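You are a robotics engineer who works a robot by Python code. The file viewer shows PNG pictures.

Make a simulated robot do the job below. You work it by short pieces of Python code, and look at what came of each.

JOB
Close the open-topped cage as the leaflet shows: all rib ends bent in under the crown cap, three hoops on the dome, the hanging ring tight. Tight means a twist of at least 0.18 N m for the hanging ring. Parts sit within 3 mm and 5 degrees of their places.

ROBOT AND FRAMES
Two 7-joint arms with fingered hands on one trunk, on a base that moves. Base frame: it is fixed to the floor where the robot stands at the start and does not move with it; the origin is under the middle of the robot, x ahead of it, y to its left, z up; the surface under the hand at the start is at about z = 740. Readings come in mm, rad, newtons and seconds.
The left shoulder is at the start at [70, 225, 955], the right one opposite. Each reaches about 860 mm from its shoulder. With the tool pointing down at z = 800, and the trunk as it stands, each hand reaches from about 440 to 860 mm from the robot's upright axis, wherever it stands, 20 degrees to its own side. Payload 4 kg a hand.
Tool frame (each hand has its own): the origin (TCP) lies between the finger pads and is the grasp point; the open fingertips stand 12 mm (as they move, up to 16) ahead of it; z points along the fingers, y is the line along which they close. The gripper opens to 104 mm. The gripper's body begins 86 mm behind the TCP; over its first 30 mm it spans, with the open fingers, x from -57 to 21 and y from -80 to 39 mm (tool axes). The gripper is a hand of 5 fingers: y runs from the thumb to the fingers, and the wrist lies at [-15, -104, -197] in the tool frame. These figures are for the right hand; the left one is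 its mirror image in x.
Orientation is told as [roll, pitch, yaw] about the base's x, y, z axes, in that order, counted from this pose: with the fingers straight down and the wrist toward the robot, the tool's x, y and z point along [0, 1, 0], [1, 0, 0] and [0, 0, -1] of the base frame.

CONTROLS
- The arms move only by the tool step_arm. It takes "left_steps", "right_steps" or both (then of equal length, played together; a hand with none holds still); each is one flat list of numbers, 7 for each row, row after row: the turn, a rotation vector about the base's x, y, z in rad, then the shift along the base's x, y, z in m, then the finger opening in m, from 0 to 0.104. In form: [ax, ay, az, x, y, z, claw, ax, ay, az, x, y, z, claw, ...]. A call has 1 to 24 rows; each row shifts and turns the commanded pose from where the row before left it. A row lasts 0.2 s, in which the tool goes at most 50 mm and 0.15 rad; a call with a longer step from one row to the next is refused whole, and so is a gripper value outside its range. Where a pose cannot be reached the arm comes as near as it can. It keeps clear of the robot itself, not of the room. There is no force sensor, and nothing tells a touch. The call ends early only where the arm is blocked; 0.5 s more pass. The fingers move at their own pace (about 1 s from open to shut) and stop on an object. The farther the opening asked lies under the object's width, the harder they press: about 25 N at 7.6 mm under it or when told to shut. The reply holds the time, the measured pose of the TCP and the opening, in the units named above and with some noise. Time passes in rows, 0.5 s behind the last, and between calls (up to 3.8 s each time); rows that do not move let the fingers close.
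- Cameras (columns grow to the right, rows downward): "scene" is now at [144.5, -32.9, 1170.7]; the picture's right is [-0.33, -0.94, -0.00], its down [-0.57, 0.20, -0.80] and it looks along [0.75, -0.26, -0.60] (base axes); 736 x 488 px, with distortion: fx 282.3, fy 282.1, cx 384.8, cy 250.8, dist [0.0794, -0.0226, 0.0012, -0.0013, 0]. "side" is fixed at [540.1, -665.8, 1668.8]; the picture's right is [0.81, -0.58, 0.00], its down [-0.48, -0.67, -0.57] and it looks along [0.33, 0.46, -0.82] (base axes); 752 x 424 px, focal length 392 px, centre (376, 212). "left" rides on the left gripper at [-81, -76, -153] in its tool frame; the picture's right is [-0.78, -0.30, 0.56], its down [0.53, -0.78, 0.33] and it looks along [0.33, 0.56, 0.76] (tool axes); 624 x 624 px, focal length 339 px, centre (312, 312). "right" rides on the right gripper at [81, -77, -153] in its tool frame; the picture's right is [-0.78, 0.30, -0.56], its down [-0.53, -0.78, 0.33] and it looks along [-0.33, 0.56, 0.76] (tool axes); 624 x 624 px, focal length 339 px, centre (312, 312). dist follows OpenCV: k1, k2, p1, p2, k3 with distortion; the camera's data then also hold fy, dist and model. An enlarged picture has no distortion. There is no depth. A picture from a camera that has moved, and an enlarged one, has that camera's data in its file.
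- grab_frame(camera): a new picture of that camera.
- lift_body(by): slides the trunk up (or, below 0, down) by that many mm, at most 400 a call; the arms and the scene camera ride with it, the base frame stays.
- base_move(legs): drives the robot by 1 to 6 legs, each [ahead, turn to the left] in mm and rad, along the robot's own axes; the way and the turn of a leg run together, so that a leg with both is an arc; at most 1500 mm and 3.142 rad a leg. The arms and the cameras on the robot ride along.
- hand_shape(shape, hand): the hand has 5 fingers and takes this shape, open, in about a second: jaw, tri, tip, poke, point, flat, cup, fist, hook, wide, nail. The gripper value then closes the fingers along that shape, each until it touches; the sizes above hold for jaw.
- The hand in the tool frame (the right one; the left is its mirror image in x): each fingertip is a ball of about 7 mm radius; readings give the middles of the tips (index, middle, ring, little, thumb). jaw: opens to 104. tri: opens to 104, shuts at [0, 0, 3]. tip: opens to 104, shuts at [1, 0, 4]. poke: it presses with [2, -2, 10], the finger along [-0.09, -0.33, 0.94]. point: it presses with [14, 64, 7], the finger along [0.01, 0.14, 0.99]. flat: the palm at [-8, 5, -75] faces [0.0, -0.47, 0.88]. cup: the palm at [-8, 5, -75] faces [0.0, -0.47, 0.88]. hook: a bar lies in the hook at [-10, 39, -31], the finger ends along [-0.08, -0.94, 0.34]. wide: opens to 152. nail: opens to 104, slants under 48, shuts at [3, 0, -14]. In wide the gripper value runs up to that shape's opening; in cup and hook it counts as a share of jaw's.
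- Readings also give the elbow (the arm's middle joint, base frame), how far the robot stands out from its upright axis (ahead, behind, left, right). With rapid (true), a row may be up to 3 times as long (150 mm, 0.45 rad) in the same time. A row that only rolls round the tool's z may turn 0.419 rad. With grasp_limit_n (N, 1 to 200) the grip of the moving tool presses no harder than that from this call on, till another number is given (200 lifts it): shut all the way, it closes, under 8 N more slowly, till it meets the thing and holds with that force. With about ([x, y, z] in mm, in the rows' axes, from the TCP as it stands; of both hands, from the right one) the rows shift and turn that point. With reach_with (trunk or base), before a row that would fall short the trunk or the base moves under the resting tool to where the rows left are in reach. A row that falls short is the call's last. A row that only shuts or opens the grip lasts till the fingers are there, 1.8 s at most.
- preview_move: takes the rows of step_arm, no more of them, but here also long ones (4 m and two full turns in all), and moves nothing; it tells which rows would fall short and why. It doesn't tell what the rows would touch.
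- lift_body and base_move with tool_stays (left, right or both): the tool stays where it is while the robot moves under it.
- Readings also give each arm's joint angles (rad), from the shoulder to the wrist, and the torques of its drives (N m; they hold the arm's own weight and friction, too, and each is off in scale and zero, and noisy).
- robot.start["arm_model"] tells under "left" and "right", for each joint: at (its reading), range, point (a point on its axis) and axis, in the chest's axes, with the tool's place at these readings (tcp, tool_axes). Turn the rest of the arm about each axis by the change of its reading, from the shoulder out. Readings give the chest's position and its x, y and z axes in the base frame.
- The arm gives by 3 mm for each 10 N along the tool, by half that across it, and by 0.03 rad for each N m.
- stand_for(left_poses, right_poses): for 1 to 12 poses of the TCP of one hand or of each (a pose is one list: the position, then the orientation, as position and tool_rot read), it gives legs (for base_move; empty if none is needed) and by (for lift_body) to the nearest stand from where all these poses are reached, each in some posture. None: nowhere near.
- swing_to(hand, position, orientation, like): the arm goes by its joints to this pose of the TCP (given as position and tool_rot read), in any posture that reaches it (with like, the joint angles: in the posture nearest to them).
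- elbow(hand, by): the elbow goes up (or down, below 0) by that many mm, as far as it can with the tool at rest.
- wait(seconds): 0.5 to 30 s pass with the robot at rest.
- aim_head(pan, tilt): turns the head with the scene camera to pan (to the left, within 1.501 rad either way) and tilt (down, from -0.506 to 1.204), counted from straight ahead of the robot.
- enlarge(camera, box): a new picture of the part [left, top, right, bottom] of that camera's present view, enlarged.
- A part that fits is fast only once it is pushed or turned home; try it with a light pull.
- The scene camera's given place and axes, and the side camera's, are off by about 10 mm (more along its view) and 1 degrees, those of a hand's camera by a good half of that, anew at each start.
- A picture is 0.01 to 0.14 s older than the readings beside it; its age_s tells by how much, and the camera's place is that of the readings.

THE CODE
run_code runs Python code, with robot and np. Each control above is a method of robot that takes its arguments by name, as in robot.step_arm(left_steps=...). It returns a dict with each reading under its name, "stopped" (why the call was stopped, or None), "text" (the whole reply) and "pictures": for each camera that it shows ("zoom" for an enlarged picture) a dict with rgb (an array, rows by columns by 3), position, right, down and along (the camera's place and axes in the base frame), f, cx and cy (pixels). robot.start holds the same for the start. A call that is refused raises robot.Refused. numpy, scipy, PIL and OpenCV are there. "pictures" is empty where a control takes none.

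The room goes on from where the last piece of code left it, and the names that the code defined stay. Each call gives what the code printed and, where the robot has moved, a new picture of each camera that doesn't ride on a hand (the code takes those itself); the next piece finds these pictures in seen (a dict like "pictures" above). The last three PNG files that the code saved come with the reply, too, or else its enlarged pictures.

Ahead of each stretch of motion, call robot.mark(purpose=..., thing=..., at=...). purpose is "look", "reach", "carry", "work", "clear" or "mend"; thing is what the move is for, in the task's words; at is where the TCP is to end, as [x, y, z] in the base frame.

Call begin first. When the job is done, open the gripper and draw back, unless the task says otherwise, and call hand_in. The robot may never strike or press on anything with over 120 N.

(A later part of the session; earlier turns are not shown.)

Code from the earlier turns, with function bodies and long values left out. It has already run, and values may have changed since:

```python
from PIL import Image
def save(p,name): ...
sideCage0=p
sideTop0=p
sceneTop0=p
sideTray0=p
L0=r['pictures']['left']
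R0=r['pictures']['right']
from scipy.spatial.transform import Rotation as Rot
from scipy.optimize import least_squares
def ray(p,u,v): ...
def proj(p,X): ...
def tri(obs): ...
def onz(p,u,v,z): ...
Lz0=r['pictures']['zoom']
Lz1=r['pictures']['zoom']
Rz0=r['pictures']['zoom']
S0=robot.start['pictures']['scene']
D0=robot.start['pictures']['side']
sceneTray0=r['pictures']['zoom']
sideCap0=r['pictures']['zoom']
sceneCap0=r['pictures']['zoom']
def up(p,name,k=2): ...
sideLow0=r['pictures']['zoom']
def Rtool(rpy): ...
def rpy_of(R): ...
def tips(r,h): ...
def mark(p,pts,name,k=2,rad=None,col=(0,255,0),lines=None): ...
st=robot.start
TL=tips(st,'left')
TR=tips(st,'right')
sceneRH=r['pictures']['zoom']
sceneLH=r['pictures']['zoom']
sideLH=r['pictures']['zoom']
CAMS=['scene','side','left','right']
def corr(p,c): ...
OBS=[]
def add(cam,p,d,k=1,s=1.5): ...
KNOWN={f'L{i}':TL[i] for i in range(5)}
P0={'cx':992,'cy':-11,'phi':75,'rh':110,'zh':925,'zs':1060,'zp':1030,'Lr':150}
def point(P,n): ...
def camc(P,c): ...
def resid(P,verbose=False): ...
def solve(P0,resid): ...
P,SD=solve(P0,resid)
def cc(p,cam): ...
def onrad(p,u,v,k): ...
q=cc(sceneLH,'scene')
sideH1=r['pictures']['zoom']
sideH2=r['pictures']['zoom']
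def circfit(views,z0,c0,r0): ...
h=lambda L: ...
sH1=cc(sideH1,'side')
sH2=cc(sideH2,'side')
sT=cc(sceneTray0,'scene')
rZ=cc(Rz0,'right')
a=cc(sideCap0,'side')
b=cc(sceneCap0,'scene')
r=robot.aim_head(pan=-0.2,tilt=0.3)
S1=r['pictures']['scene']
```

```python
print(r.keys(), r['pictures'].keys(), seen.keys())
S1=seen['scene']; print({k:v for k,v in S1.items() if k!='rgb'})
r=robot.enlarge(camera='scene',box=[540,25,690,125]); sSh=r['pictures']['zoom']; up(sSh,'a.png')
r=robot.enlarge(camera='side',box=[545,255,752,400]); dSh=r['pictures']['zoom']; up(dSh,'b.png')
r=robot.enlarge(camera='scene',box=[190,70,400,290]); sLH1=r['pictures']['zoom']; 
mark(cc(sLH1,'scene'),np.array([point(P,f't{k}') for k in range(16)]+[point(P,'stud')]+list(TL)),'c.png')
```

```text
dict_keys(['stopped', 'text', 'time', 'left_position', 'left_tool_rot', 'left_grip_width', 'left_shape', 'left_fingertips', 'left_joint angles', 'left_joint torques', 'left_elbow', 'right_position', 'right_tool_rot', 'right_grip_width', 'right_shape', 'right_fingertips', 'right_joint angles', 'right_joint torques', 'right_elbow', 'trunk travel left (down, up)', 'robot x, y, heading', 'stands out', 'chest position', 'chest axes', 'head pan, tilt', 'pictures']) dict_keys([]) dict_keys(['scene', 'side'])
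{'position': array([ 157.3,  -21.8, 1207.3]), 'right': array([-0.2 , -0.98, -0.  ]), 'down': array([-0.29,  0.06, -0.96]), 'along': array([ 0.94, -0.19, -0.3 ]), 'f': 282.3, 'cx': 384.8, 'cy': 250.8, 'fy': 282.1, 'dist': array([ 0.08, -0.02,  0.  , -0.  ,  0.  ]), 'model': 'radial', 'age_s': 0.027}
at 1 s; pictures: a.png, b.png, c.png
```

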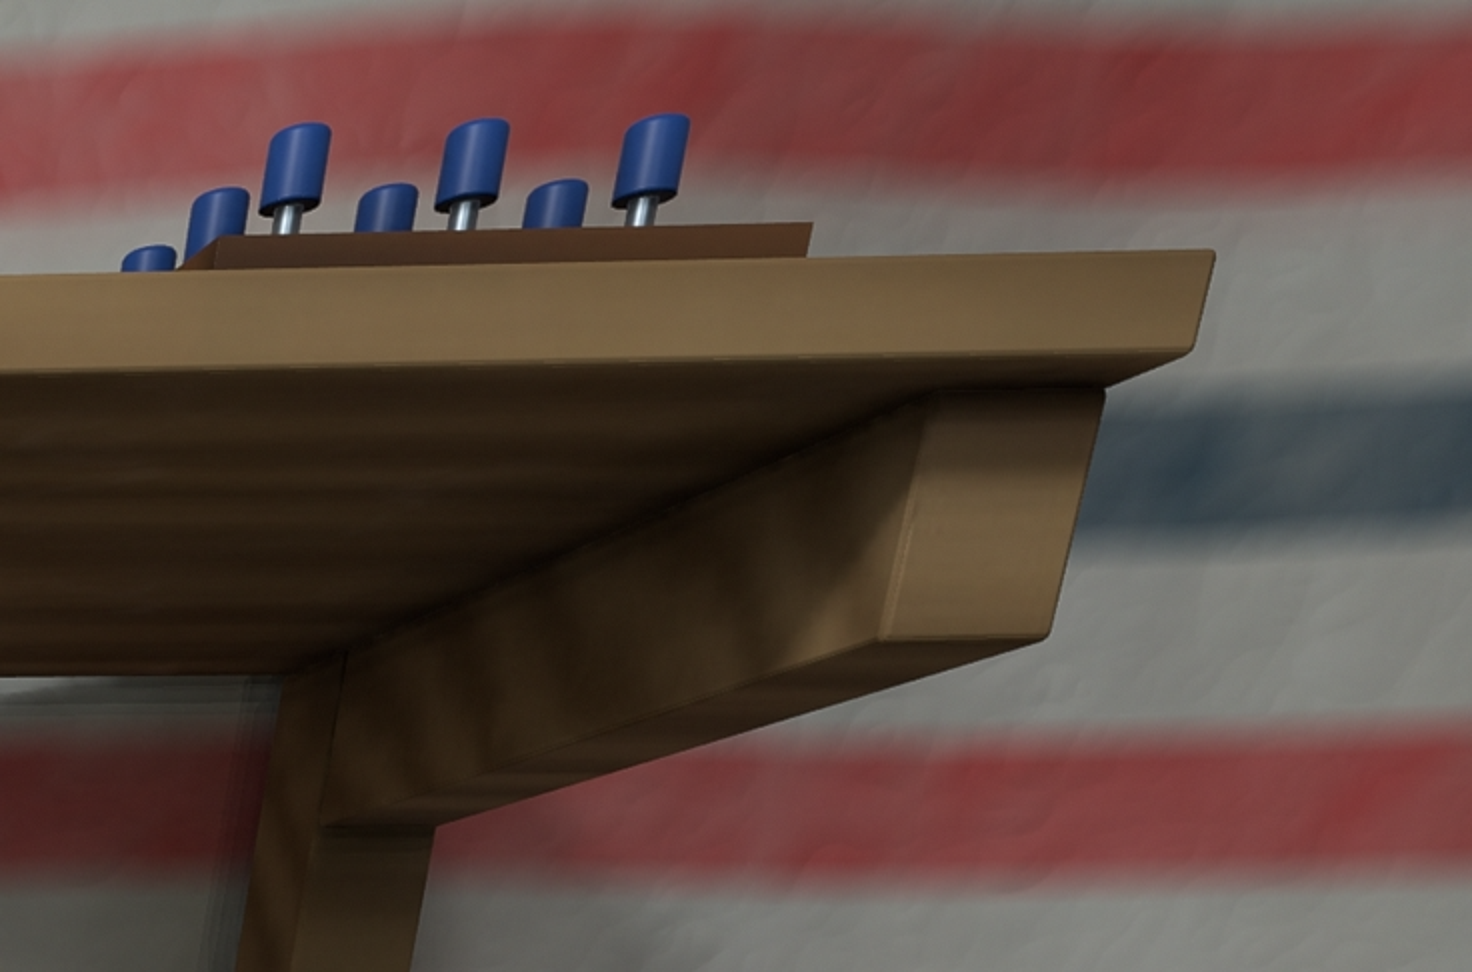

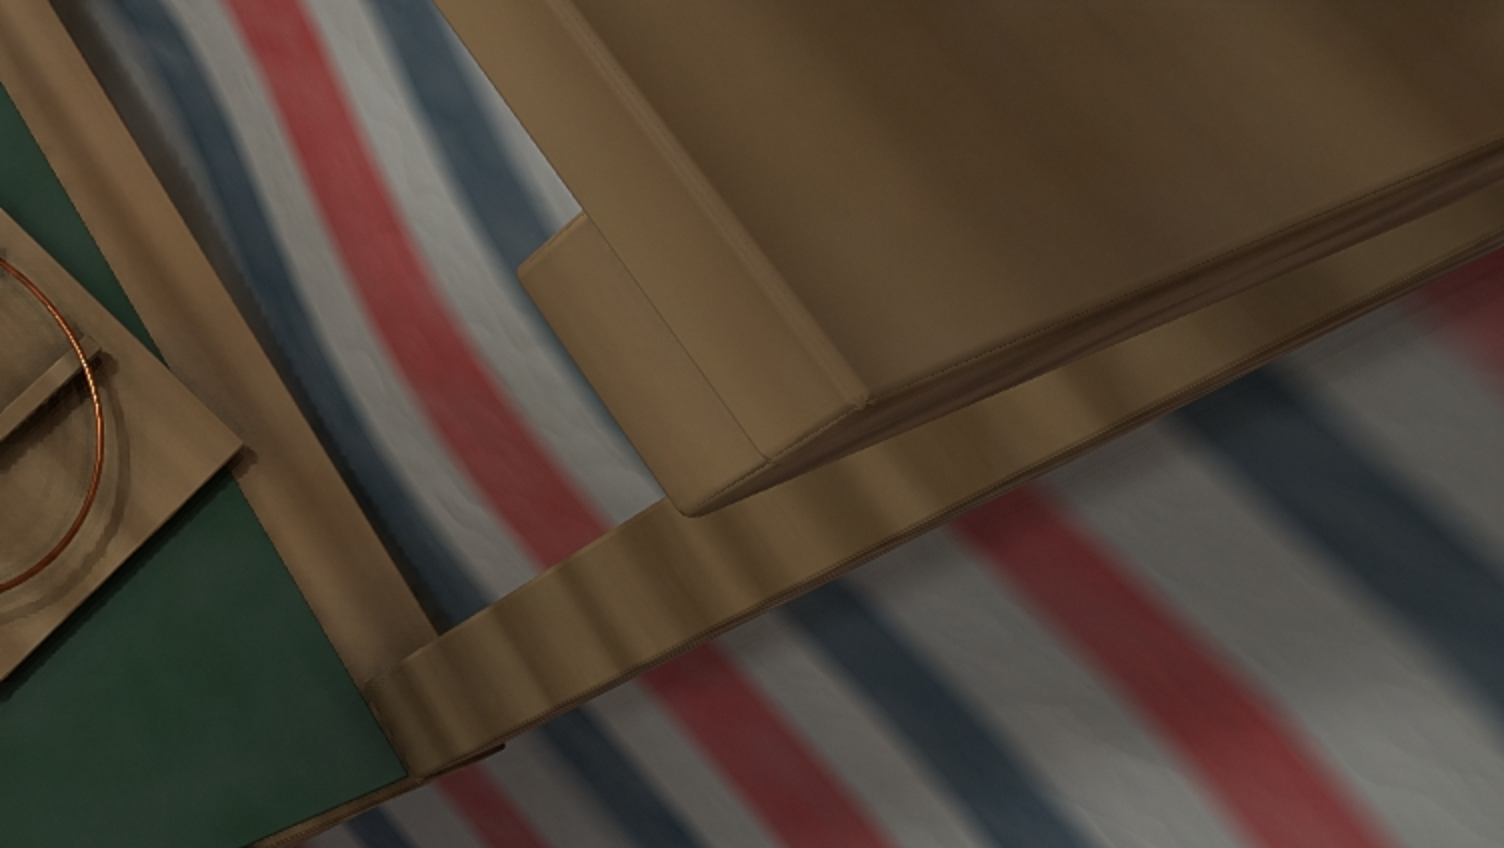

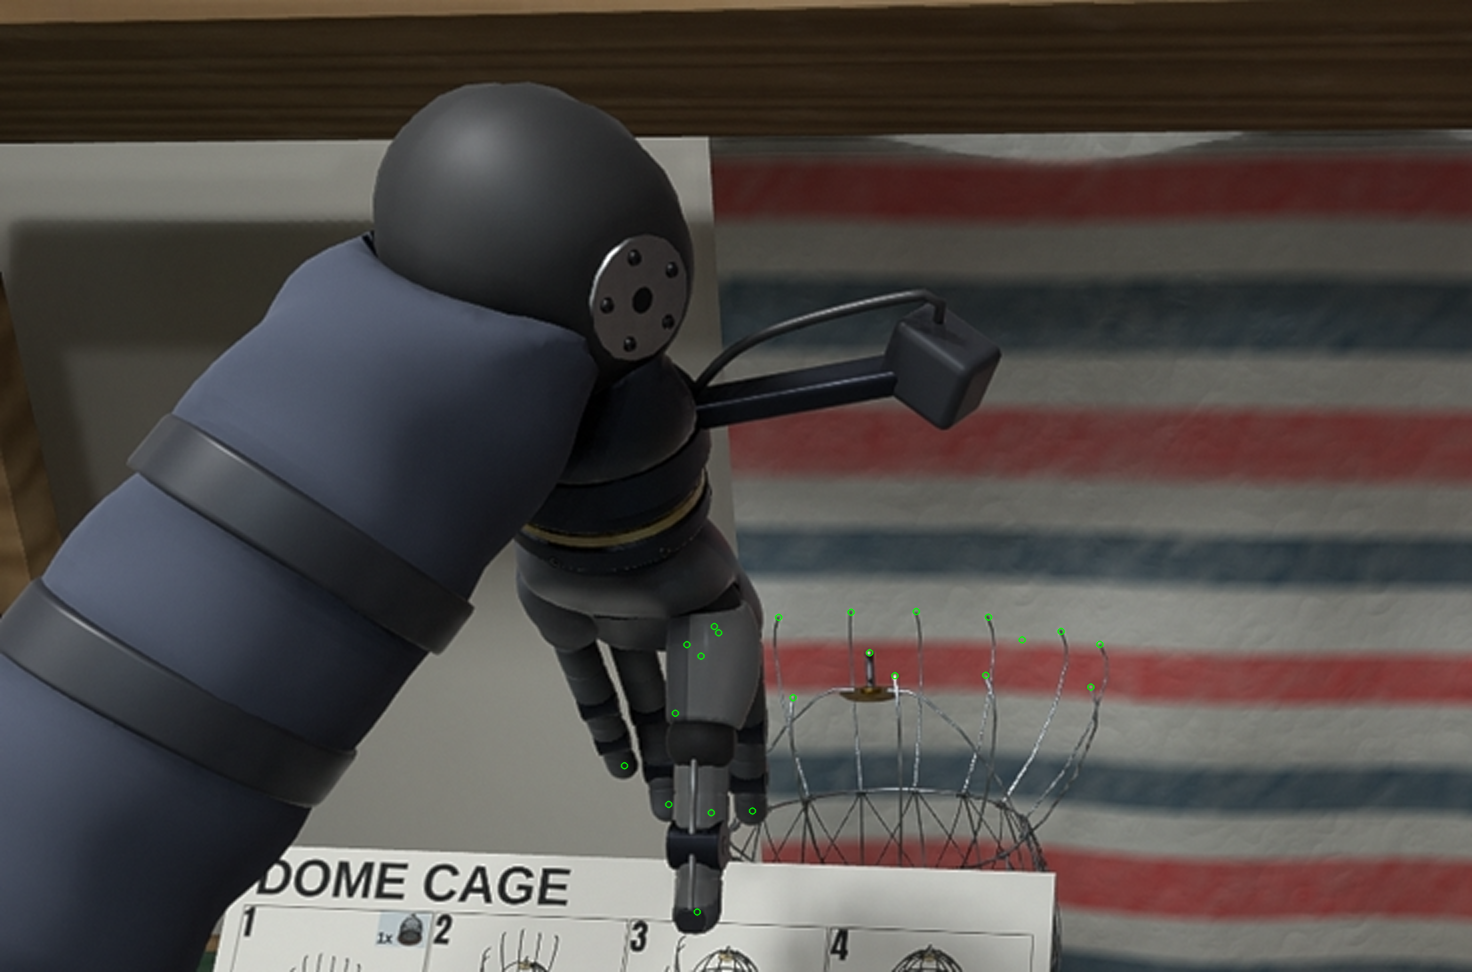

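```python
a=cc(sSh,'scene');b=cc(dSh,'side')
print('shelf top corner',tri([(a,1214/2,251/2),(b,868/2,402/2)]))
print('shelf low corner',tri([(a,1193/2,351/2),(b,770/2,461/2)]))
print('beam low corner',tri([(a,1047/2,638/2),(b,690/2,516/2)]))
S0c=cc(S0,'scene');D0c=cc(D0,'side');S1c=cc(S1,'scene')
for u,v in [(0,335),(300,322),(611,311),(498,185),(330,187)]: print('table',onz(S0c,u,v,740))
for u,v in [(205,53),(272,420),(565,388),(355,25)]: print('table side',onz(D0c,u,v,740))
for u,v in [(360,442),(268,447),(508,435),(293,418),(65,462)]: print('legs',onz(S0c,u,v,0))
for u,v in [(327,227),(292,130),(259,248)]: print('leaflet foot',onz(D0c,u,v,742))
r=robot.enlarge(camera='side',box=[0,200,280,424]); up(r['pictures']['zoom'],'a.png'); dBase=r['pictures']['zoom']
print(r['text'])
```

```text
shelf top corner (array([ 712.78, -690.44, 1439.96]), [0.4, 0.4])
shelf low corner (array([ 712.26, -690.46, 1421.49]), [0.5, 0.5])
beam low corner (array([ 732.69, -694.19, 1371.29]), [0.4, 0.4])
table [675.64 527.44 740.  ]
table [532.18  16.65 740.  ]
table [ 373.69 -588.55  740.  ]
table [ 977.06 -756.37  740.  ]
table [1158.35 -140.43  740.  ]
table side [788.76 898.55 740.  ]
table side [ 416.83 -444.64  740.  ]
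table side [ 970.49 -758.53  740.  ]
table side [1389.16  713.29  740.  ]
legs [571.22 -77.94   0.  ]
legs [661.42 236.79   0.  ]
legs [ 431.02 -605.34    0.  ]
legs [730.39 149.02   0.  ]
legs [839.83 881.95   0.  ]
leaflet foot [760.55 -98.97 742.  ]
leaflet foot [864.12 301.19 742.  ]
leaflet foot [575.4  -49.77 742.  ]
1.89 times; it has an f, cx and cy of its own
at 1 s; pictures: a.png
```

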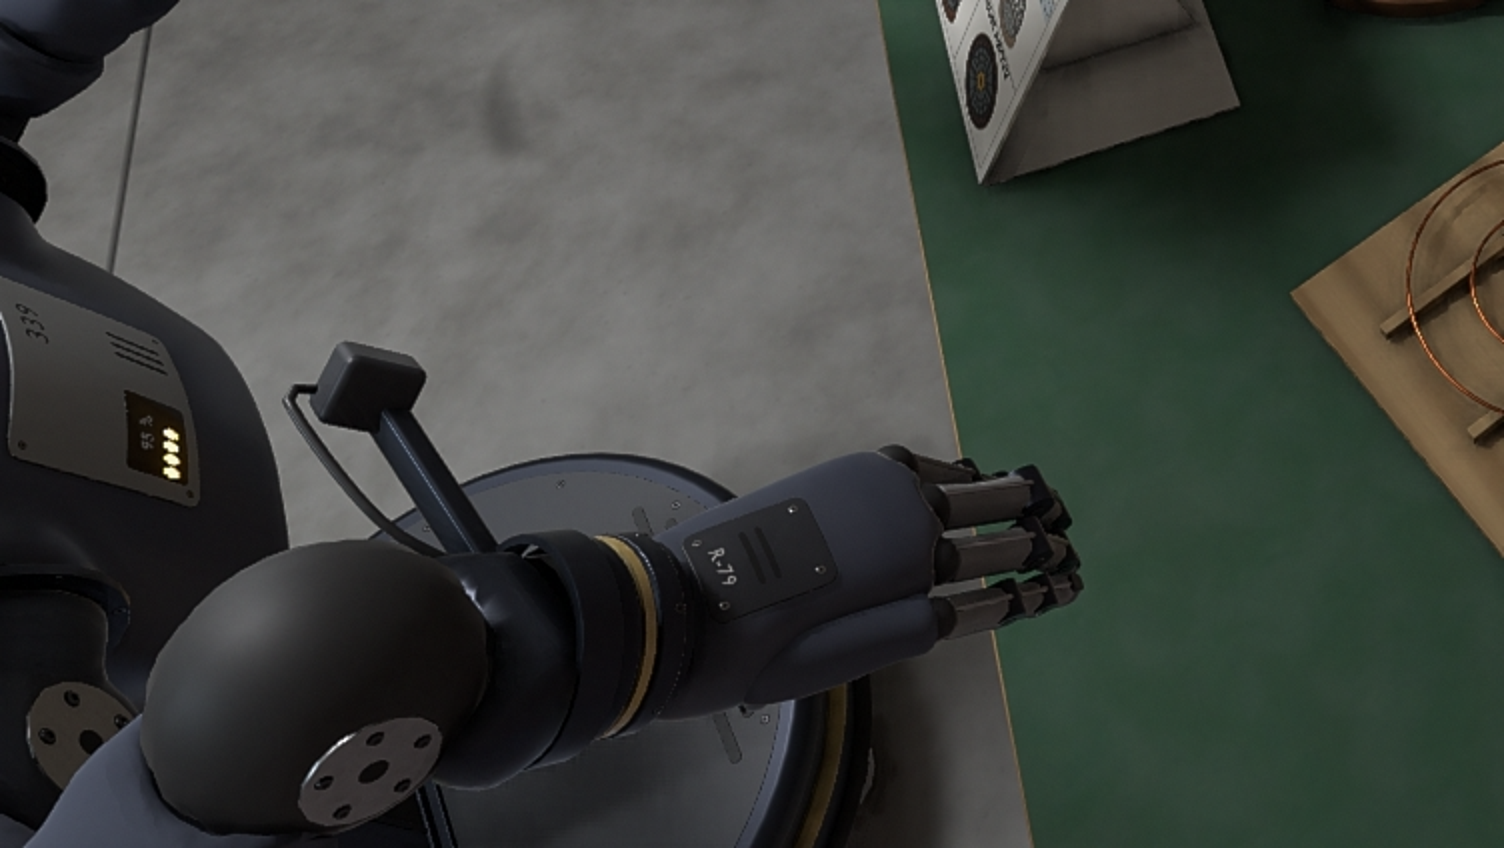

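```python
ims=[]
for box in ([178,282,222,322],[225,282,269,322],[272,282,316,322],[316,282,360,322]):
    p=robot.enlarge(camera='scene',box=box)['pictures']['zoom']; ims.append(p['rgb'][:,100:640])
Image.fromarray(np.vstack([np.hstack(ims[:2]),np.hstack(ims[2:])])).save('a.png')
p=robot.enlarge(camera='left',box=[220,240,490,390])['pictures']['zoom']; up(p,'b.png')
p=robot.enlarge(camera='left',box=[370,370,550,460])['pictures']['zoom']; up(p,'c.png')
```

```text
at 1 s; pictures: a.png, b.png, c.png
```

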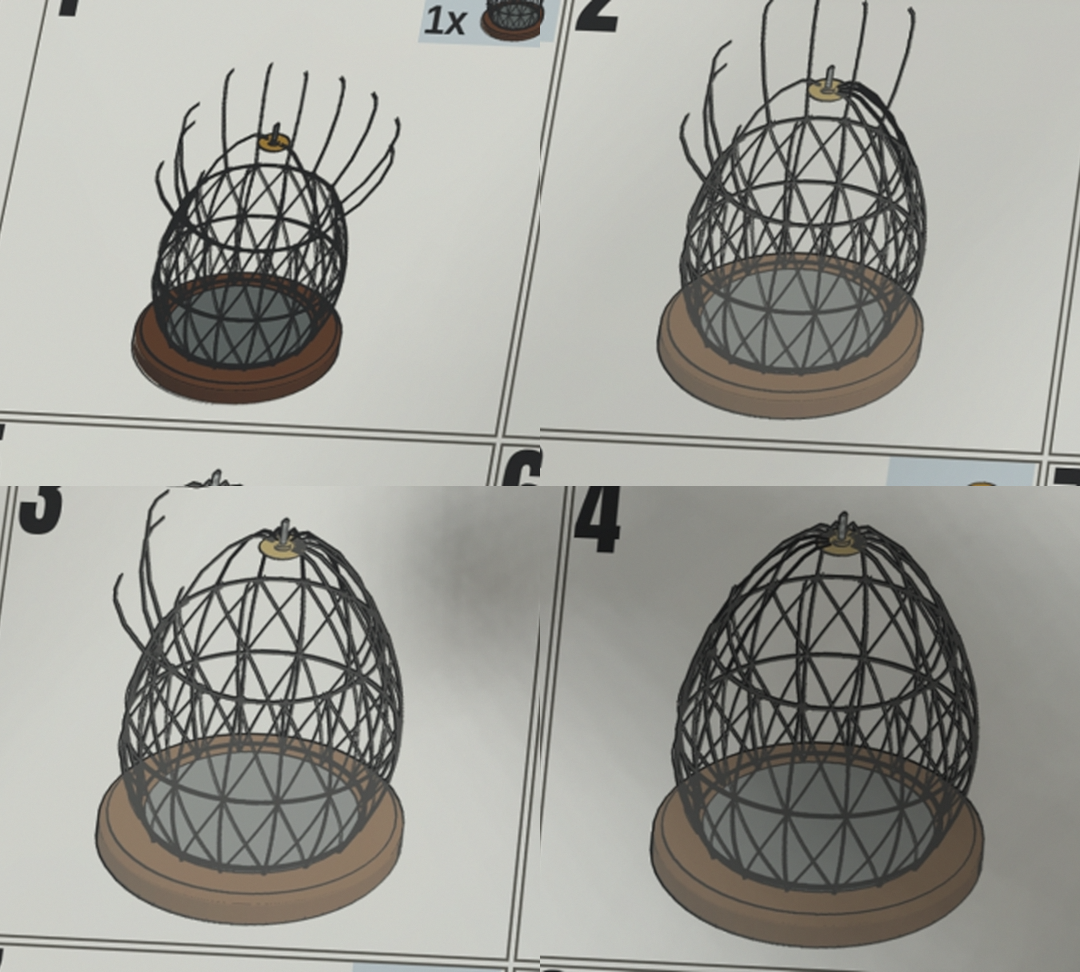

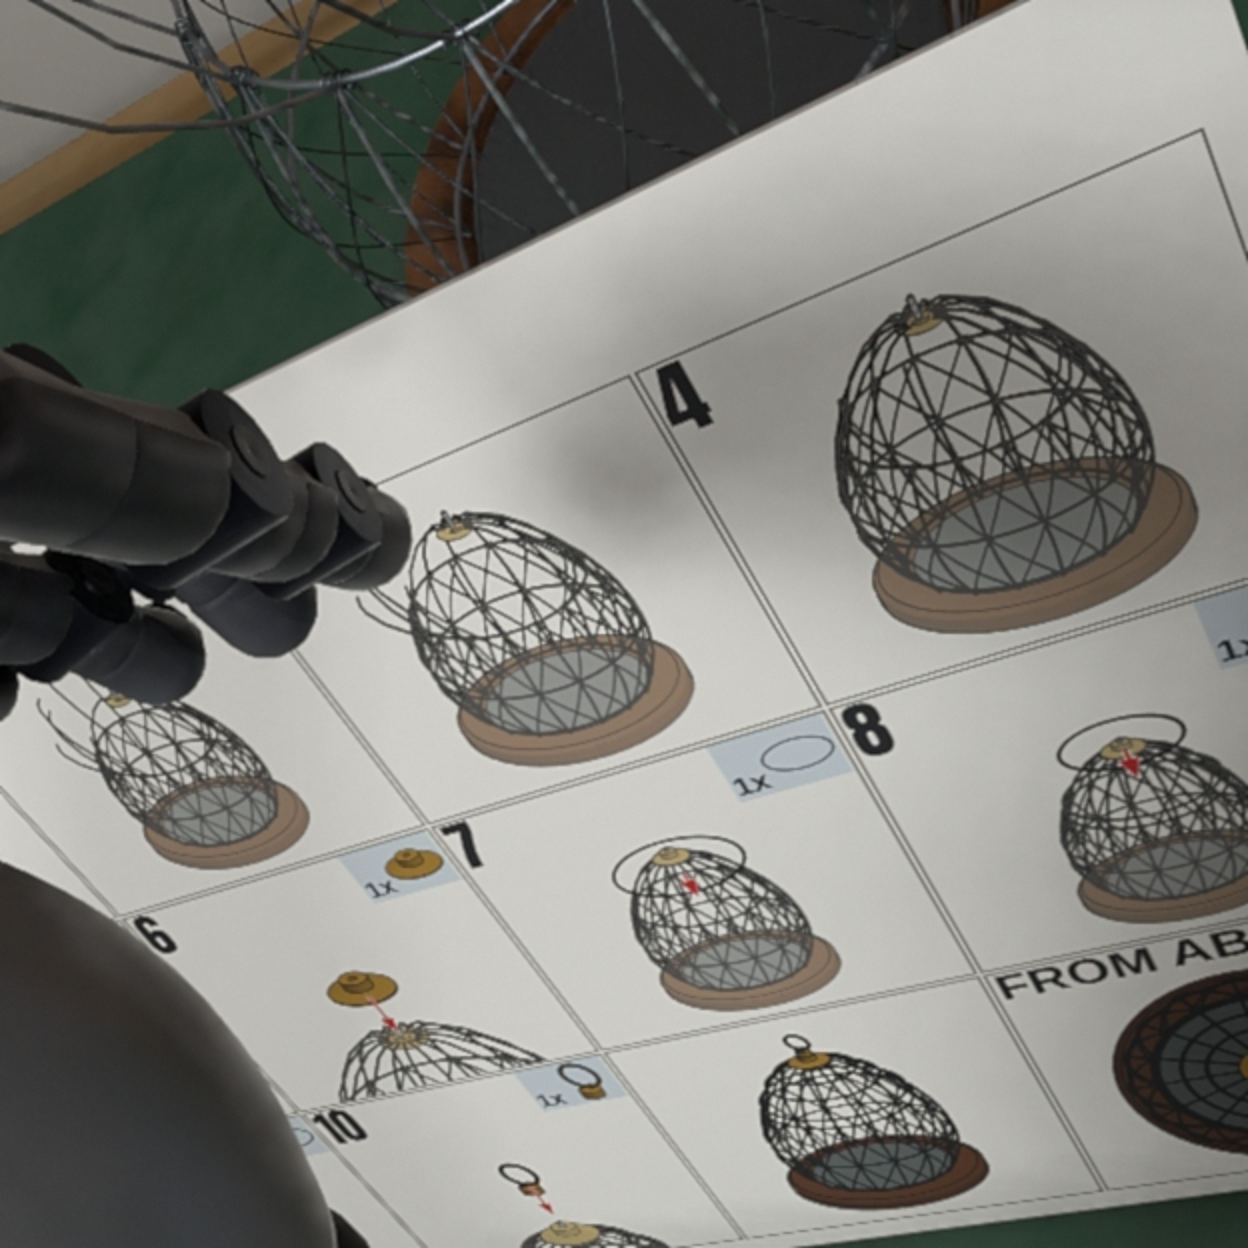

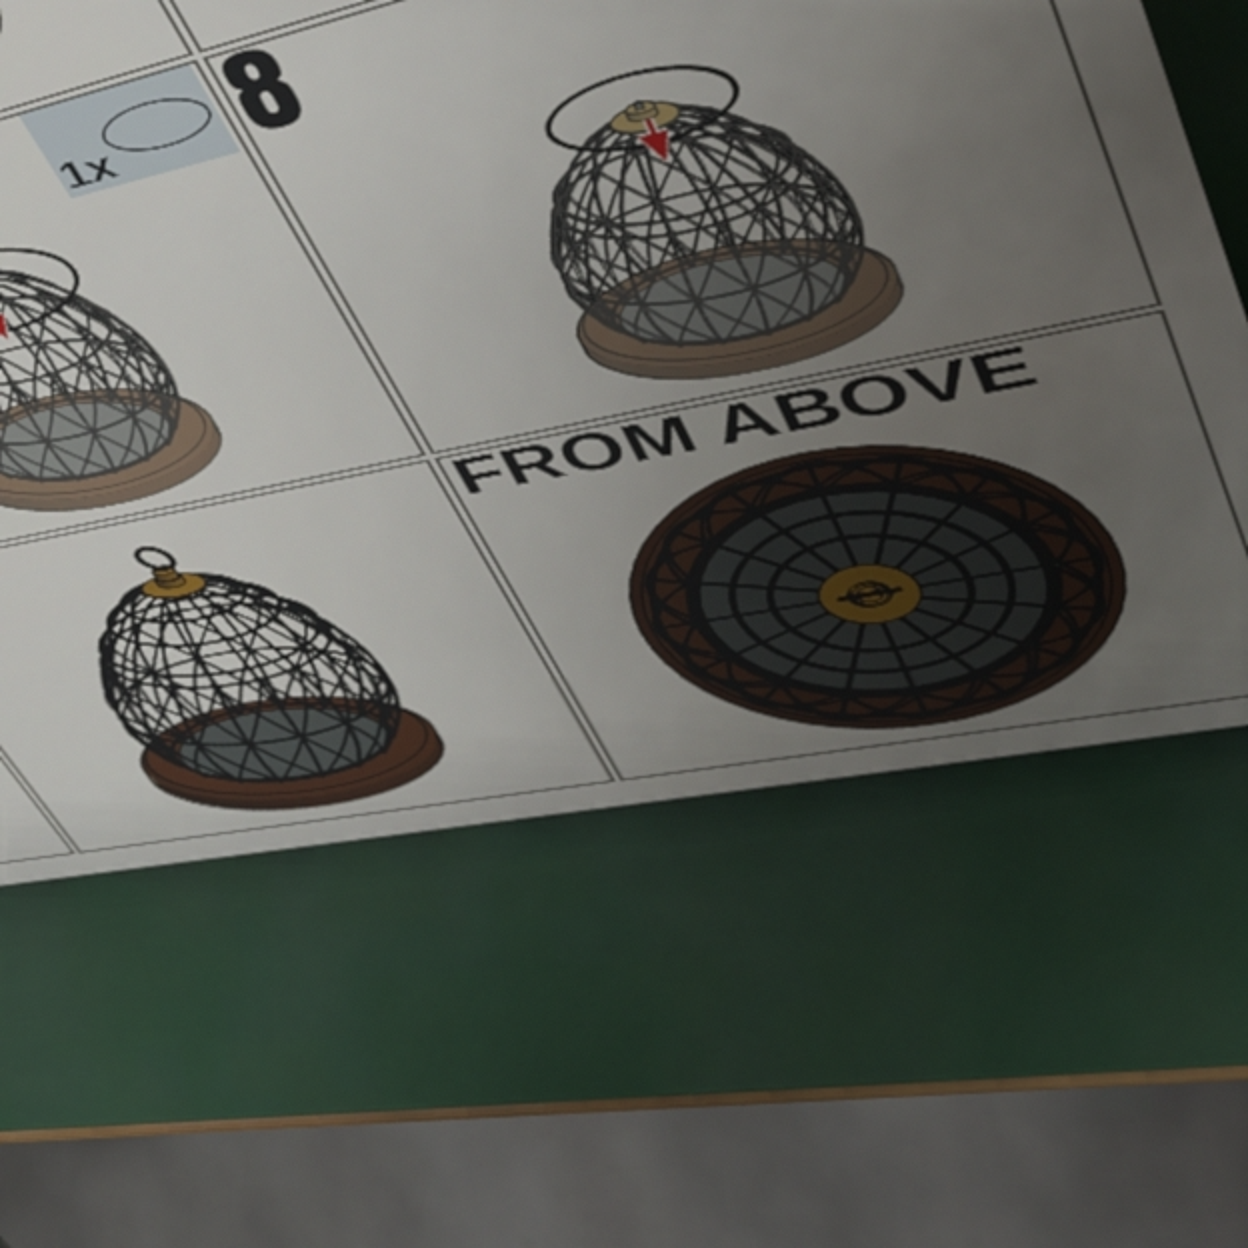

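```python
AM=robot.start['arm_model']
def fk(h,q):
    m=AM[h]; R=np.eye(3); t=np.zeros(3); pts=[]; axs=[]
    for i in range(7):
        p=np.array(m['point'][i]); a=np.array(m['axis'][i]); a=a/np.linalg.norm(a)
        pts.append(R@p+t); axs.append(R@a)
        Ri=Rot.from_rotvec(a*(q[i]-m['at'][i])).as_matrix()
        t=t+R@(p-Ri@p); R=R@Ri
    return R@np.array(m['tcp'])+t, R@np.array(m['tool_axes']).T, np.array(pts), np.array(axs)
def ik(h,X,Rt,q0,chest,hd,w=0.5):
    Rc=Rot.from_euler('z',hd).as_matrix(); Xc=Rc.T@(np.array(X)-chest); Rtc=Rc.T@Rt
    lo,hi=np.array(AM[h]['range']).T
    def f(q):
        p,R,_,_=fk(h,q); return np.r_[p-Xc,200*Rot.from_matrix(R@Rtc.T).as_rotvec(),w*(q-q0)]
    s=least_squares(f,np.clip(q0,lo+.021,hi-.021),bounds=(lo+.02,hi-.02))
    p,R,pts,_=fk(h,s.x)
    return s.x,np.linalg.norm(s.fun[:6]),pts@Rc.T+chest
def RT(roll=0,pitch=0,yaw=0): return Rtool(np.radians([roll,pitch,yaw]))
print(RT(0,-30,0))
V=np.array([.9636,-.267,0]);U=np.array([.267,.9636,0])
def cagept(k,r,z):
    th=np.radians(P['phi']+22.5*k); return np.array([P['cx']+r*np.cos(th),P['cy']+r*np.sin(th),z])
for hz in (1150,1200):
  chest=np.array([283,28,hz]);hd=0.2
  q=np.array(st['right_joint angles']); print('shoulder z',hz)
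  for n,X,Rt in [(f'k{k}',cagept(k,r,1055),RT(0,-20,10)) for k,r in [(9,175),(10,175),(11,160),(12,145),(13,135),(14,150),(15,150),(0,0)]]+[('top',cagept(0,0,1100),RT(0,0,0)),('cap',[770,-510,762],RT(0,0,-20)),('top',cagept(0,0,1100),RT(0,0,20)),('big',[758,-356,762],RT(0,0,0)),('mid',[831,-548,762],RT(0,0,0)),('small',[856,-356,762],RT(0,0,0)),('ring',[776,-597,760],RT(0,0,0))]:
    q,e,pts=ik('right',X,Rt,q,chest,hd); print(n,round(e,1),q,'elbow',pts[3].round(),'wrist',pts[5].round(),round(np.linalg.norm(pts[5]-pts[1])))
```

```text
[[ 0.    0.87  0.5 ]
 [ 1.    0.    0.  ]
 [ 0.    0.5  -0.87]]
shoulder z 1150
k9 0.0 [-0.81  2.21  0.67  1.69  1.06 -0.57  1.14] elbow [ 605. -399. 1281.] wrist [ 846. -218. 1205.] 455
k10 0.0 [-0.97  2.39  0.73  1.39  1.27 -0.47  0.99] elbow [ 649. -346. 1280.] wrist [ 910. -196. 1205.] 517
k11 0.0 [-1.13  2.55  0.9   1.16  1.35 -0.53  0.89] elbow [ 686. -296. 1259.] wrist [ 950. -142. 1205.] 558
k12 36.9 [-1.13  2.55  0.93  1.26  1.13 -0.5   1.13] elbow [ 686. -295. 1259.] wrist [ 931. -115. 1198.] 541
k13 62.8 [-1.13  2.55  0.97  1.36  0.99 -0.52  1.28] elbow [ 685. -295. 1260.] wrist [ 910.  -90. 1197.] 524
k14 95.2 [-1.13  2.55  1.    1.43  0.89 -0.52  1.4 ] elbow [ 685. -295. 1261.] wrist [ 892.  -72. 1196.] 509
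k15 103.5 [-1.13  2.55  1.05  1.54  0.83 -0.59  1.48] elbow [ 685. -294. 1261.] wrist [ 863.  -48. 1197.] 487
k0 0.0 [-1.02  2.53  0.98  1.71  0.93 -0.88  1.48] elbow [ 671. -303. 1286.] wrist [ 823.  -44. 1205.] 451
top 20.3 [-1.13  2.55  1.32  1.44  1.36 -1.22  1.09] elbow [ 684. -293. 1266.] wrist [ 863.  -40. 1290.] 507
cap 0.0 [-1.13  1.27  0.67  1.7   0.84 -0.59  0.84] elbow [ 390. -505. 1100.] wrist [ 667. -488.  959.] 454
top 6.5 [-1.13  2.55  1.31  1.36  1.55 -1.08  0.66] elbow [ 684. -293. 1266.] wrist [ 885.  -58. 1294.] 524
big 0.0 [-1.13  1.37  0.54  2.02  0.58 -0.62  1.02] elbow [ 418. -506. 1111.] wrist [ 654. -371.  959.] 374
mid 0.0 [-1.13  1.59  0.45  1.26  2.2  -0.31 -0.5 ] elbow [ 483. -497. 1141.] wrist [ 727. -563.  959.] 542
small 0.0 [-1.13  1.83  0.39  1.73  0.63 -0.39  1.36] elbow [ 549. -471. 1173.] wrist [ 752. -371.  959.] 447
ring 0.0 [-0.63  1.15  0.53  1.21  1.61 -0.74 -0.53] elbow [ 398. -490. 1038.] wrist [ 672. -612.  957.] 549
shoulder z 1200
k9 0.0 [-0.98  2.17  0.76  1.71  0.86 -0.57  1.26] elbow [ 616. -405. 1298.] wrist [ 846. -218. 1205.] 451
k10 0.0 [-1.09  2.37  0.78  1.4   1.05 -0.45  1.15] elbow [ 659. -351. 1302.] wrist [ 910. -196. 1205.] 515
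k11 11.0 [-1.13  2.55  0.75  1.24  1.14 -0.4   1.18] elbow [ 686. -297. 1306.] wrist [ 940. -150. 1205.] 544
k12 48.6 [-1.13  2.55  0.8   1.32  0.95 -0.42  1.37] elbow [ 686. -297. 1307.] wrist [ 924. -124. 1206.] 530
k13 74.5 [-1.13  2.55  0.86  1.4   0.84 -0.46  1.48] elbow [ 686. -296. 1308.] wrist [ 905.  -99. 1209.] 515
k14 106.9 [-1.13  2.55  0.9   1.47  0.77 -0.47  1.57] elbow [ 686. -296. 1309.] wrist [ 888.  -80. 1212.] 501
k15 114.9 [-1.13  2.55  0.95  1.58  0.73 -0.54  1.62] elbow [ 686. -295. 1310.] wrist [ 860.  -56. 1214.] 480
k0 0.0 [-1.1   2.55  0.92  1.72  0.79 -0.85  1.62] elbow [ 682. -296. 1319.] wrist [ 823.  -44. 1205.] 448
top 20.2 [-1.13  2.55  1.19  1.5   1.34 -1.1   1.18] elbow [ 685. -293. 1314.] wrist [ 864.  -41. 1293.] 497
cap 0.0 [-1.13  1.44  0.4   1.59  0.59 -0.39  1.27] elbow [ 438. -505. 1169.] wrist [ 667. -488.  959.] 477
top 5.9 [-1.13  2.55  1.16  1.41  1.54 -0.95  0.73] elbow [ 685. -293. 1313.] wrist [ 885.  -57. 1295.] 513
big 0.0 [-1.13  1.63  0.25  1.91  0.12 -0.48  1.67] elbow [ 490. -495. 1193.] wrist [ 654. -371.  959.] 402
mid 17.7 [-1.13  1.84  0.    1.25  0.91  0.19  1.13] elbow [ 546. -473. 1220.] wrist [ 715. -553.  972.] 542
small 19.5 [-1.13  2.17  0.    1.68 -0.29 -0.32  2.63] elbow [ 625. -409. 1262.] wrist [ 746. -374.  978.] 458
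ring 0.0 [-0.53  1.43 -0.18  1.09 -0.62  0.37  2.15] elbow [ 453. -500. 1148.] wrist [ 672. -612.  957.] 568
at 1 s; pictures: none, as the robot has not moved
```

```python
QN=np.array([1.2,0.6,0.6,1.2,0.6,-0.8,0.3])
for hz in (1180,):
  chest=np.array([283,28,hz]);hd=0.2
  q=QN.copy(); print('shoulder z',hz)
  for n,X,Rt in [(f'k{k}',cagept(k,r,1055),RT(0,-20,10)) for k,r in [(9,175),(10,175),(11,160),(12,145),(13,135),(14,150),(15,150),(0,0)]]+[('top',cagept(0,0,1100),RT(0,0,0)),('cap',[770,-510,762],RT(0,0,-20)),('top',cagept(0,0,1100),RT(0,0,20)),('big',[758,-356,762],RT(0,0,0)),('mid',[831,-548,762],RT(0,0,0)),('small',[856,-356,762],RT(0,0,0)),('ring',[776,-597,760],RT(0,0,0))]+[(f'y{y}',cagept(0,0,1070),RT(0,0,y)) for y in (-90,-60,-30,0,30,60,90,120,150)]:
    q,e,pts=ik('right',X,Rt,QN,chest,hd); print(n,round(e,1),q,'elbow',pts[3].round(),'wrist',pts[5].round(),round(np.linalg.norm(pts[5]-pts[1])))
  QL=np.array([1.2,0.6,-0.6,1.2,0.6,-0.8,0.3])
  print('left')
  for n,X,Rt in [(f'k{k}',cagept(k,r,1055),RT(0,-20,-20)) for k,r in [(1,135),(2,135),(3,190),(4,170),(5,145),(6,155),(7,185),(0,0)]]:
    q,e,pts=ik('left',X,Rt,QL,chest,hd); print(n,round(e,1),q,'elbow',pts[3].round(),'wrist',pts[5].round(),round(np.linalg.norm(pts[5]-pts[1])))
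```

```text
shoulder z 1180
k9 0.0 [ 0.77  0.51 -0.08  1.7   0.46 -1.42  0.15] elbow [ 638. -292.  986.] wrist [ 846. -218. 1205.] 452
k10 0.0 [ 0.93  0.38 -0.1   1.4   0.36 -1.31  0.05] elbow [ 672. -247. 1012.] wrist [ 910. -196. 1205.] 515
k11 0.0 [ 1.05  0.24 -0.13  1.17  0.24 -1.21  0.05] elbow [ 694. -195. 1037.] wrist [ 950. -142. 1205.] 556
k12 0.0 [ 1.12  0.12 -0.15  1.04  0.13 -1.15  0.1 ] elbow [ 701. -154. 1054.] wrist [ 963.  -82. 1205.] 576
k13 0.0 [ 1.14  0.03 -0.19  1.    0.03 -1.14  0.18] elbow [ 699. -122. 1060.] wrist [ 957.  -27. 1205.] 582
k14 0.0 [ 1.19 -0.08 -0.21  0.89 -0.06 -1.1   0.26] elbow [ 696.  -87. 1075.] wrist [ 953.   31. 1205.] 595
k15 0.0 [ 1.12 -0.13 -0.29  1.03 -0.12 -1.2   0.36] elbow [ 683.  -70. 1056.] wrist [ 915.   75. 1205.] 577
k0 0.0 [ 0.85  0.19 -0.33  1.72  0.11 -1.53  0.36] elbow [ 659. -183.  980.] wrist [ 823.  -44. 1205.] 448
top 0.0 [ 1.18  0.09 -0.33  1.36  0.13 -1.88  0.44] elbow [ 706. -140. 1071.] wrist [ 879.  -16. 1297.] 523
cap 0.0 [-0.09  0.42  0.83  1.64  0.49 -1.24 -0.19] elbow [ 412. -327.  885.] wrist [ 667. -488.  959.] 467
top 0.0 [ 1.18  0.17 -0.32  1.35  0.4  -1.8   0.18] elbow [ 709. -166. 1073.] wrist [ 891.  -50. 1297.] 524
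big 0.0 [-0.28  0.38  0.56  1.96  0.57 -1.23 -0.14] elbow [ 356. -320.  884.] wrist [ 654. -371.  959.] 390
mid 0.0 [ 0.1   0.66  0.73  1.19  0.79 -1.2  -0.65] elbow [ 478. -379.  930.] wrist [ 727. -563.  959.] 553
small 0.0 [-0.    0.52  0.35  1.66  0.55 -1.18 -0.07] elbow [ 448. -342.  898.] wrist [ 752. -371.  959.] 461
ring 0.0 [ 0.03  0.67  0.92  1.14  0.83 -1.26 -0.83] elbow [ 458. -387.  932.] wrist [ 672. -612.  957.] 560
y-90 1.9 [ 1.65 -0.27  0.2   0.12 -0.82 -1.99  1.82] elbow [ 690.  -34. 1226.] wrist [ 966.  103. 1267.] 641
y-60 0.0 [ 1.26 -0.3   0.03  0.93 -0.86 -1.99  1.08] elbow [ 677.  -22. 1102.] wrist [ 918.   82. 1267.] 590
y-30 0.0 [ 1.26  0.16 -0.65  1.25  0.16 -1.99  1.06] elbow [ 714. -154. 1094.] wrist [ 886.   39. 1267.] 543
y0 0.0 [ 1.11  0.1  -0.33  1.39  0.12 -1.84  0.44] elbow [ 698. -144. 1050.] wrist [ 879.  -16. 1267.] 517
y30 0.0 [ 1.12  0.21 -0.31  1.35  0.52 -1.73  0.03] elbow [ 703. -179. 1056.] wrist [ 901.  -66. 1267.] 524
y60 0.0 [ 1.19  0.2  -0.23  1.14  0.79 -1.74 -0.51] elbow [ 711. -178. 1078.] wrist [ 944.  -98. 1267.] 561
y90 0.0 [ 1.36  0.11 -0.08  0.72  0.79 -1.88 -1.13] elbow [ 722. -148. 1132.] wrist [ 999. -105. 1267.] 613
y120 16.4 [ 1.65  0.05  0.16  0.12  0.48 -1.91 -1.78] elbow [ 720. -132. 1225.] wrist [1025.  -89. 1268.] 641
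y150 120.1 [ 1.85 -0.38  1.87  0.96 -1.64 -1.99  2.98] elbow [ 672.  -15. 1261.] wrist [ 971. -100. 1267.] 586
left
k1 0.0 [ 1.18  0.21 -0.86  1.41  0.68 -1.13  0.37] elbow [ 596.  375. 1067.] wrist [ 816.  204. 1205.] 513
k2 0.0 [ 1.13  0.26 -0.89  1.64  0.62 -1.23  0.5 ] elbow [ 585.  389. 1053.] wrist [ 766.  187. 1205.] 466
k3 0.0 [ 1.06  0.36 -0.9   1.98  0.59 -1.39  0.66] elbow [ 561.  418. 1037.] wrist [ 682.  186. 1205.] 384
k4 0.0 [ 1.07  0.17 -0.97  1.95  0.46 -1.49  0.75] elbow [ 586.  360. 1033.] wrist [ 669.  114. 1205.] 392
k5 0.0 [ 1.1  -0.01 -1.02  1.76  0.37 -1.47  0.76] elbow [ 604.  301. 1041.] wrist [ 689.   51. 1205.] 438
k6 0.0 [ 1.13 -0.17 -1.06  1.59  0.31 -1.44  0.78] elbow [ 611.  249. 1052.] wrist [ 699.   -7. 1205.] 477
k7 0.0 [ 1.18 -0.38 -1.07  1.29  0.26 -1.34  0.79] elbow [ 610.  184. 1076.] wrist [ 720.  -77. 1205.] 535
k0 0.0 [ 1.24 -0.13 -0.92  1.14  0.5  -1.1   0.47] elbow [ 624.  267. 1087.] wrist [ 833.   70. 1205.] 561
at 1 s; pictures: none, as the robot has not moved
```

```python
cur=None
def show(r):
    global cur; cur=r
    print('t',r['time'],'stopped',r['stopped'])
    for h in ('left','right'):
        print(h,np.array(r[h+'_position']),np.degrees(r[h+'_tool_rot']),'w',r[h+'_grip_width'],'elb',np.array(r[h+'_elbow']).round(),'q',np.array(r[h+'_joint angles']))
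    print('base',r['robot x, y, heading'],'chest',r['chest position'])
robot.mark(purpose='reach',thing='rib ends',at=[1008,-189,1130])
r=robot.lift_body(by=335,tool_stays='both'); show(r); print(r['text'][:300])
r=robot.hand_shape(shape='poke',hand='right'); show(r); print(r['right_fingertips'])
```

```text
t 6.6 stopped None
left [ 608.9   48.2 1060.6] [-0.06  0.17  0.11] w 103.9 elb [ 354.  304. 1138.] q [ 1.04  0.29 -0.94  1.65  0.49 -1.65  0.92]
right [ 452.3 -411.6 1053.8] [-0.11  0.   -0.11] w 103.3 elb [  76. -554. 1323.] q [ 0.36  1.7  -0.56  2.13  1.15 -0.79  0.72]
base [-1.9, -0.3, 0.001] chest [-0.2, -0.4, 1287.6]
time: 6.6
left_position: [608.9, 48.2, 1060.6]
left_tool_rot: [-0.001, 0.003, 0.002]
left_grip_width: 103.9
left_shape: jaw
left_fingertips: [[-5.9, 58.1, 3.2], [10.9, 58.8, 3.4], [27.8, 59.9, -0.7], [43.2, 57.9, -18.6], [0.5, -58.2, 2.5]]
left_joint angles: [1.038, 0.293, -0.939, 1.649, 0.489, -1.6
t 8.2 stopped None
left [ 610.    49.1 1061.8] [-0.06  0.06  0.  ] w 103.9 elb [ 352.  302. 1139.] q [ 1.04  0.29 -0.94  1.65  0.49 -1.65  0.92]
right [ 452.7 -410.6 1054.3] [-0.11  0.   -0.06] w 0.2 elb [  74. -552. 1325.] q [ 0.36  1.71 -0.56  2.13  1.15 -0.79  0.72]
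base [-1.9, -0.3, 0.001] chest [-0.2, -0.4, 1287.6]
[[2.0, 6.2, 6.0], [-9.8, -3.2, -43.6], [-25.7, -7.3, -49.5], [-37.3, -8.2, -56.6], [10.7, -0.8, -37.7]]
at 8 s; pictures: scene, side
```

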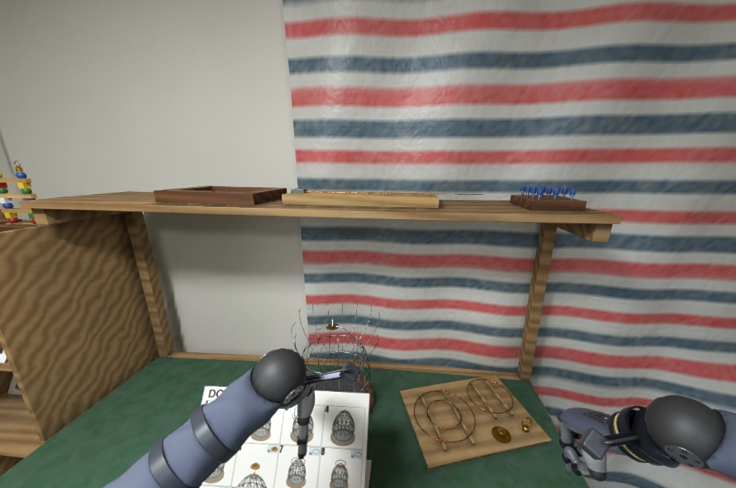

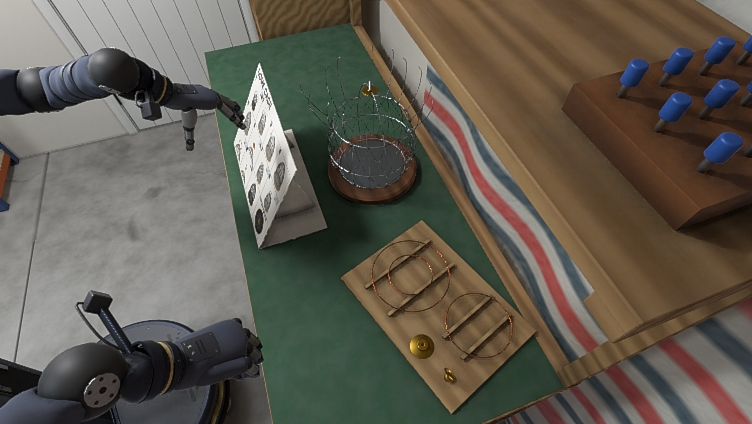

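```python
def zoom(cam,X,half,name=None,pts=None,rad=None,k=2,lines=None):
    """enlarge round world point X, half = half-size in mm"""
    p=robot.grab_frame(camera=cam)['pictures'][cam]; q=cc(p,cam)
    u,v=proj(q,X)[0]; s=half*q['f']/((np.array(X)-q['position'])@q['along'])
    H,W=p['rgb'].shape[:2]; sx=s*W/H
    box=[int(max(0,u-sx)),int(max(0,v-s)),int(min(W,u+sx+1)),int(min(H,v+s+1))]
    z=robot.enlarge(camera=cam,box=box)['pictures']['zoom']
    if name: mark(cc(z,cam),pts,name,k=k,rad=rad,lines=lines)
    return z
T=tips(cur,'right')
z1=zoom('scene',T[0]+[0,0,35],70,'a.png',T,7)
z2=zoom('right',T[0]+[0,0,25],70,'b.png',T,7)
def rows_to(h,way,start=None,vmax=45,amax=0.14,n=None,claw=None):
    """way: list of (X,R,claw[,vmax]); linear pieces"""
    X0,R0=start if start is not None else (np.array(cur[h+'_position'],float),Rtool(cur[h+'_tool_rot']))
    out=[]
    for w in way:
        X,R,c=w[:3]; vm=w[3] if len(w)>3 else vmax
        rv=Rot.from_matrix(R@R0.T).as_rotvec(); d=np.array(X,float)-X0
        m=n or max(1,int(np.ceil(max(np.linalg.norm(d)/vm,np.linalg.norm(rv)/amax)-1e-6)))
        out+=[[*(rv/m),*(d/m/1000),c/1000]]*m; X0,R0=np.array(X,float),R
    return out
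flat=lambda rows:[float(x) for r_ in rows for x in r_]
hd=0.2; B=np.array([283,28,0]); Rb=Rot.from_euler('z',hd).as_matrix()
XR=Rb.T@(np.array([990,-200,1135])-B); RR=Rb.T@RT(0,-20,5)
XL=Rb.T@(np.array([880,215,1150])-B); RL=Rb.T@RT(0,-20,-35)
print(XR,XL)
rr=rows_to('right',[(XR,RR,0)],n=9); rl=rows_to('left',[(XL,RL,104)],n=9)
r=robot.preview_move(right_steps=flat(rr),left_steps=flat(rl)); print(r['text'])
```

```text
[ 647.61 -363.91 1135.  ] [ 622.25   64.67 1150.  ]
every row is in reach
left fingertips at the last pose, as now bent (base frame): [[655.0, 20.0, 1168.0], [668.0, 31.0, 1167.0], [680.0, 43.0, 1171.0], [685.0, 60.0, 1188.0], [583.0, 104.0, 1129.0]]
right fingertips at the last pose, as now bent (base frame): [[655.0, -362.0, 1133.0], [629.0, -372.0, 1176.0], [622.0, -386.0, 1181.0], [616.0, -398.0, 1187.0], [636.0, -351.0, 1171.0]]
at 8 s; pictures: scene, side, a.png, b.png
```

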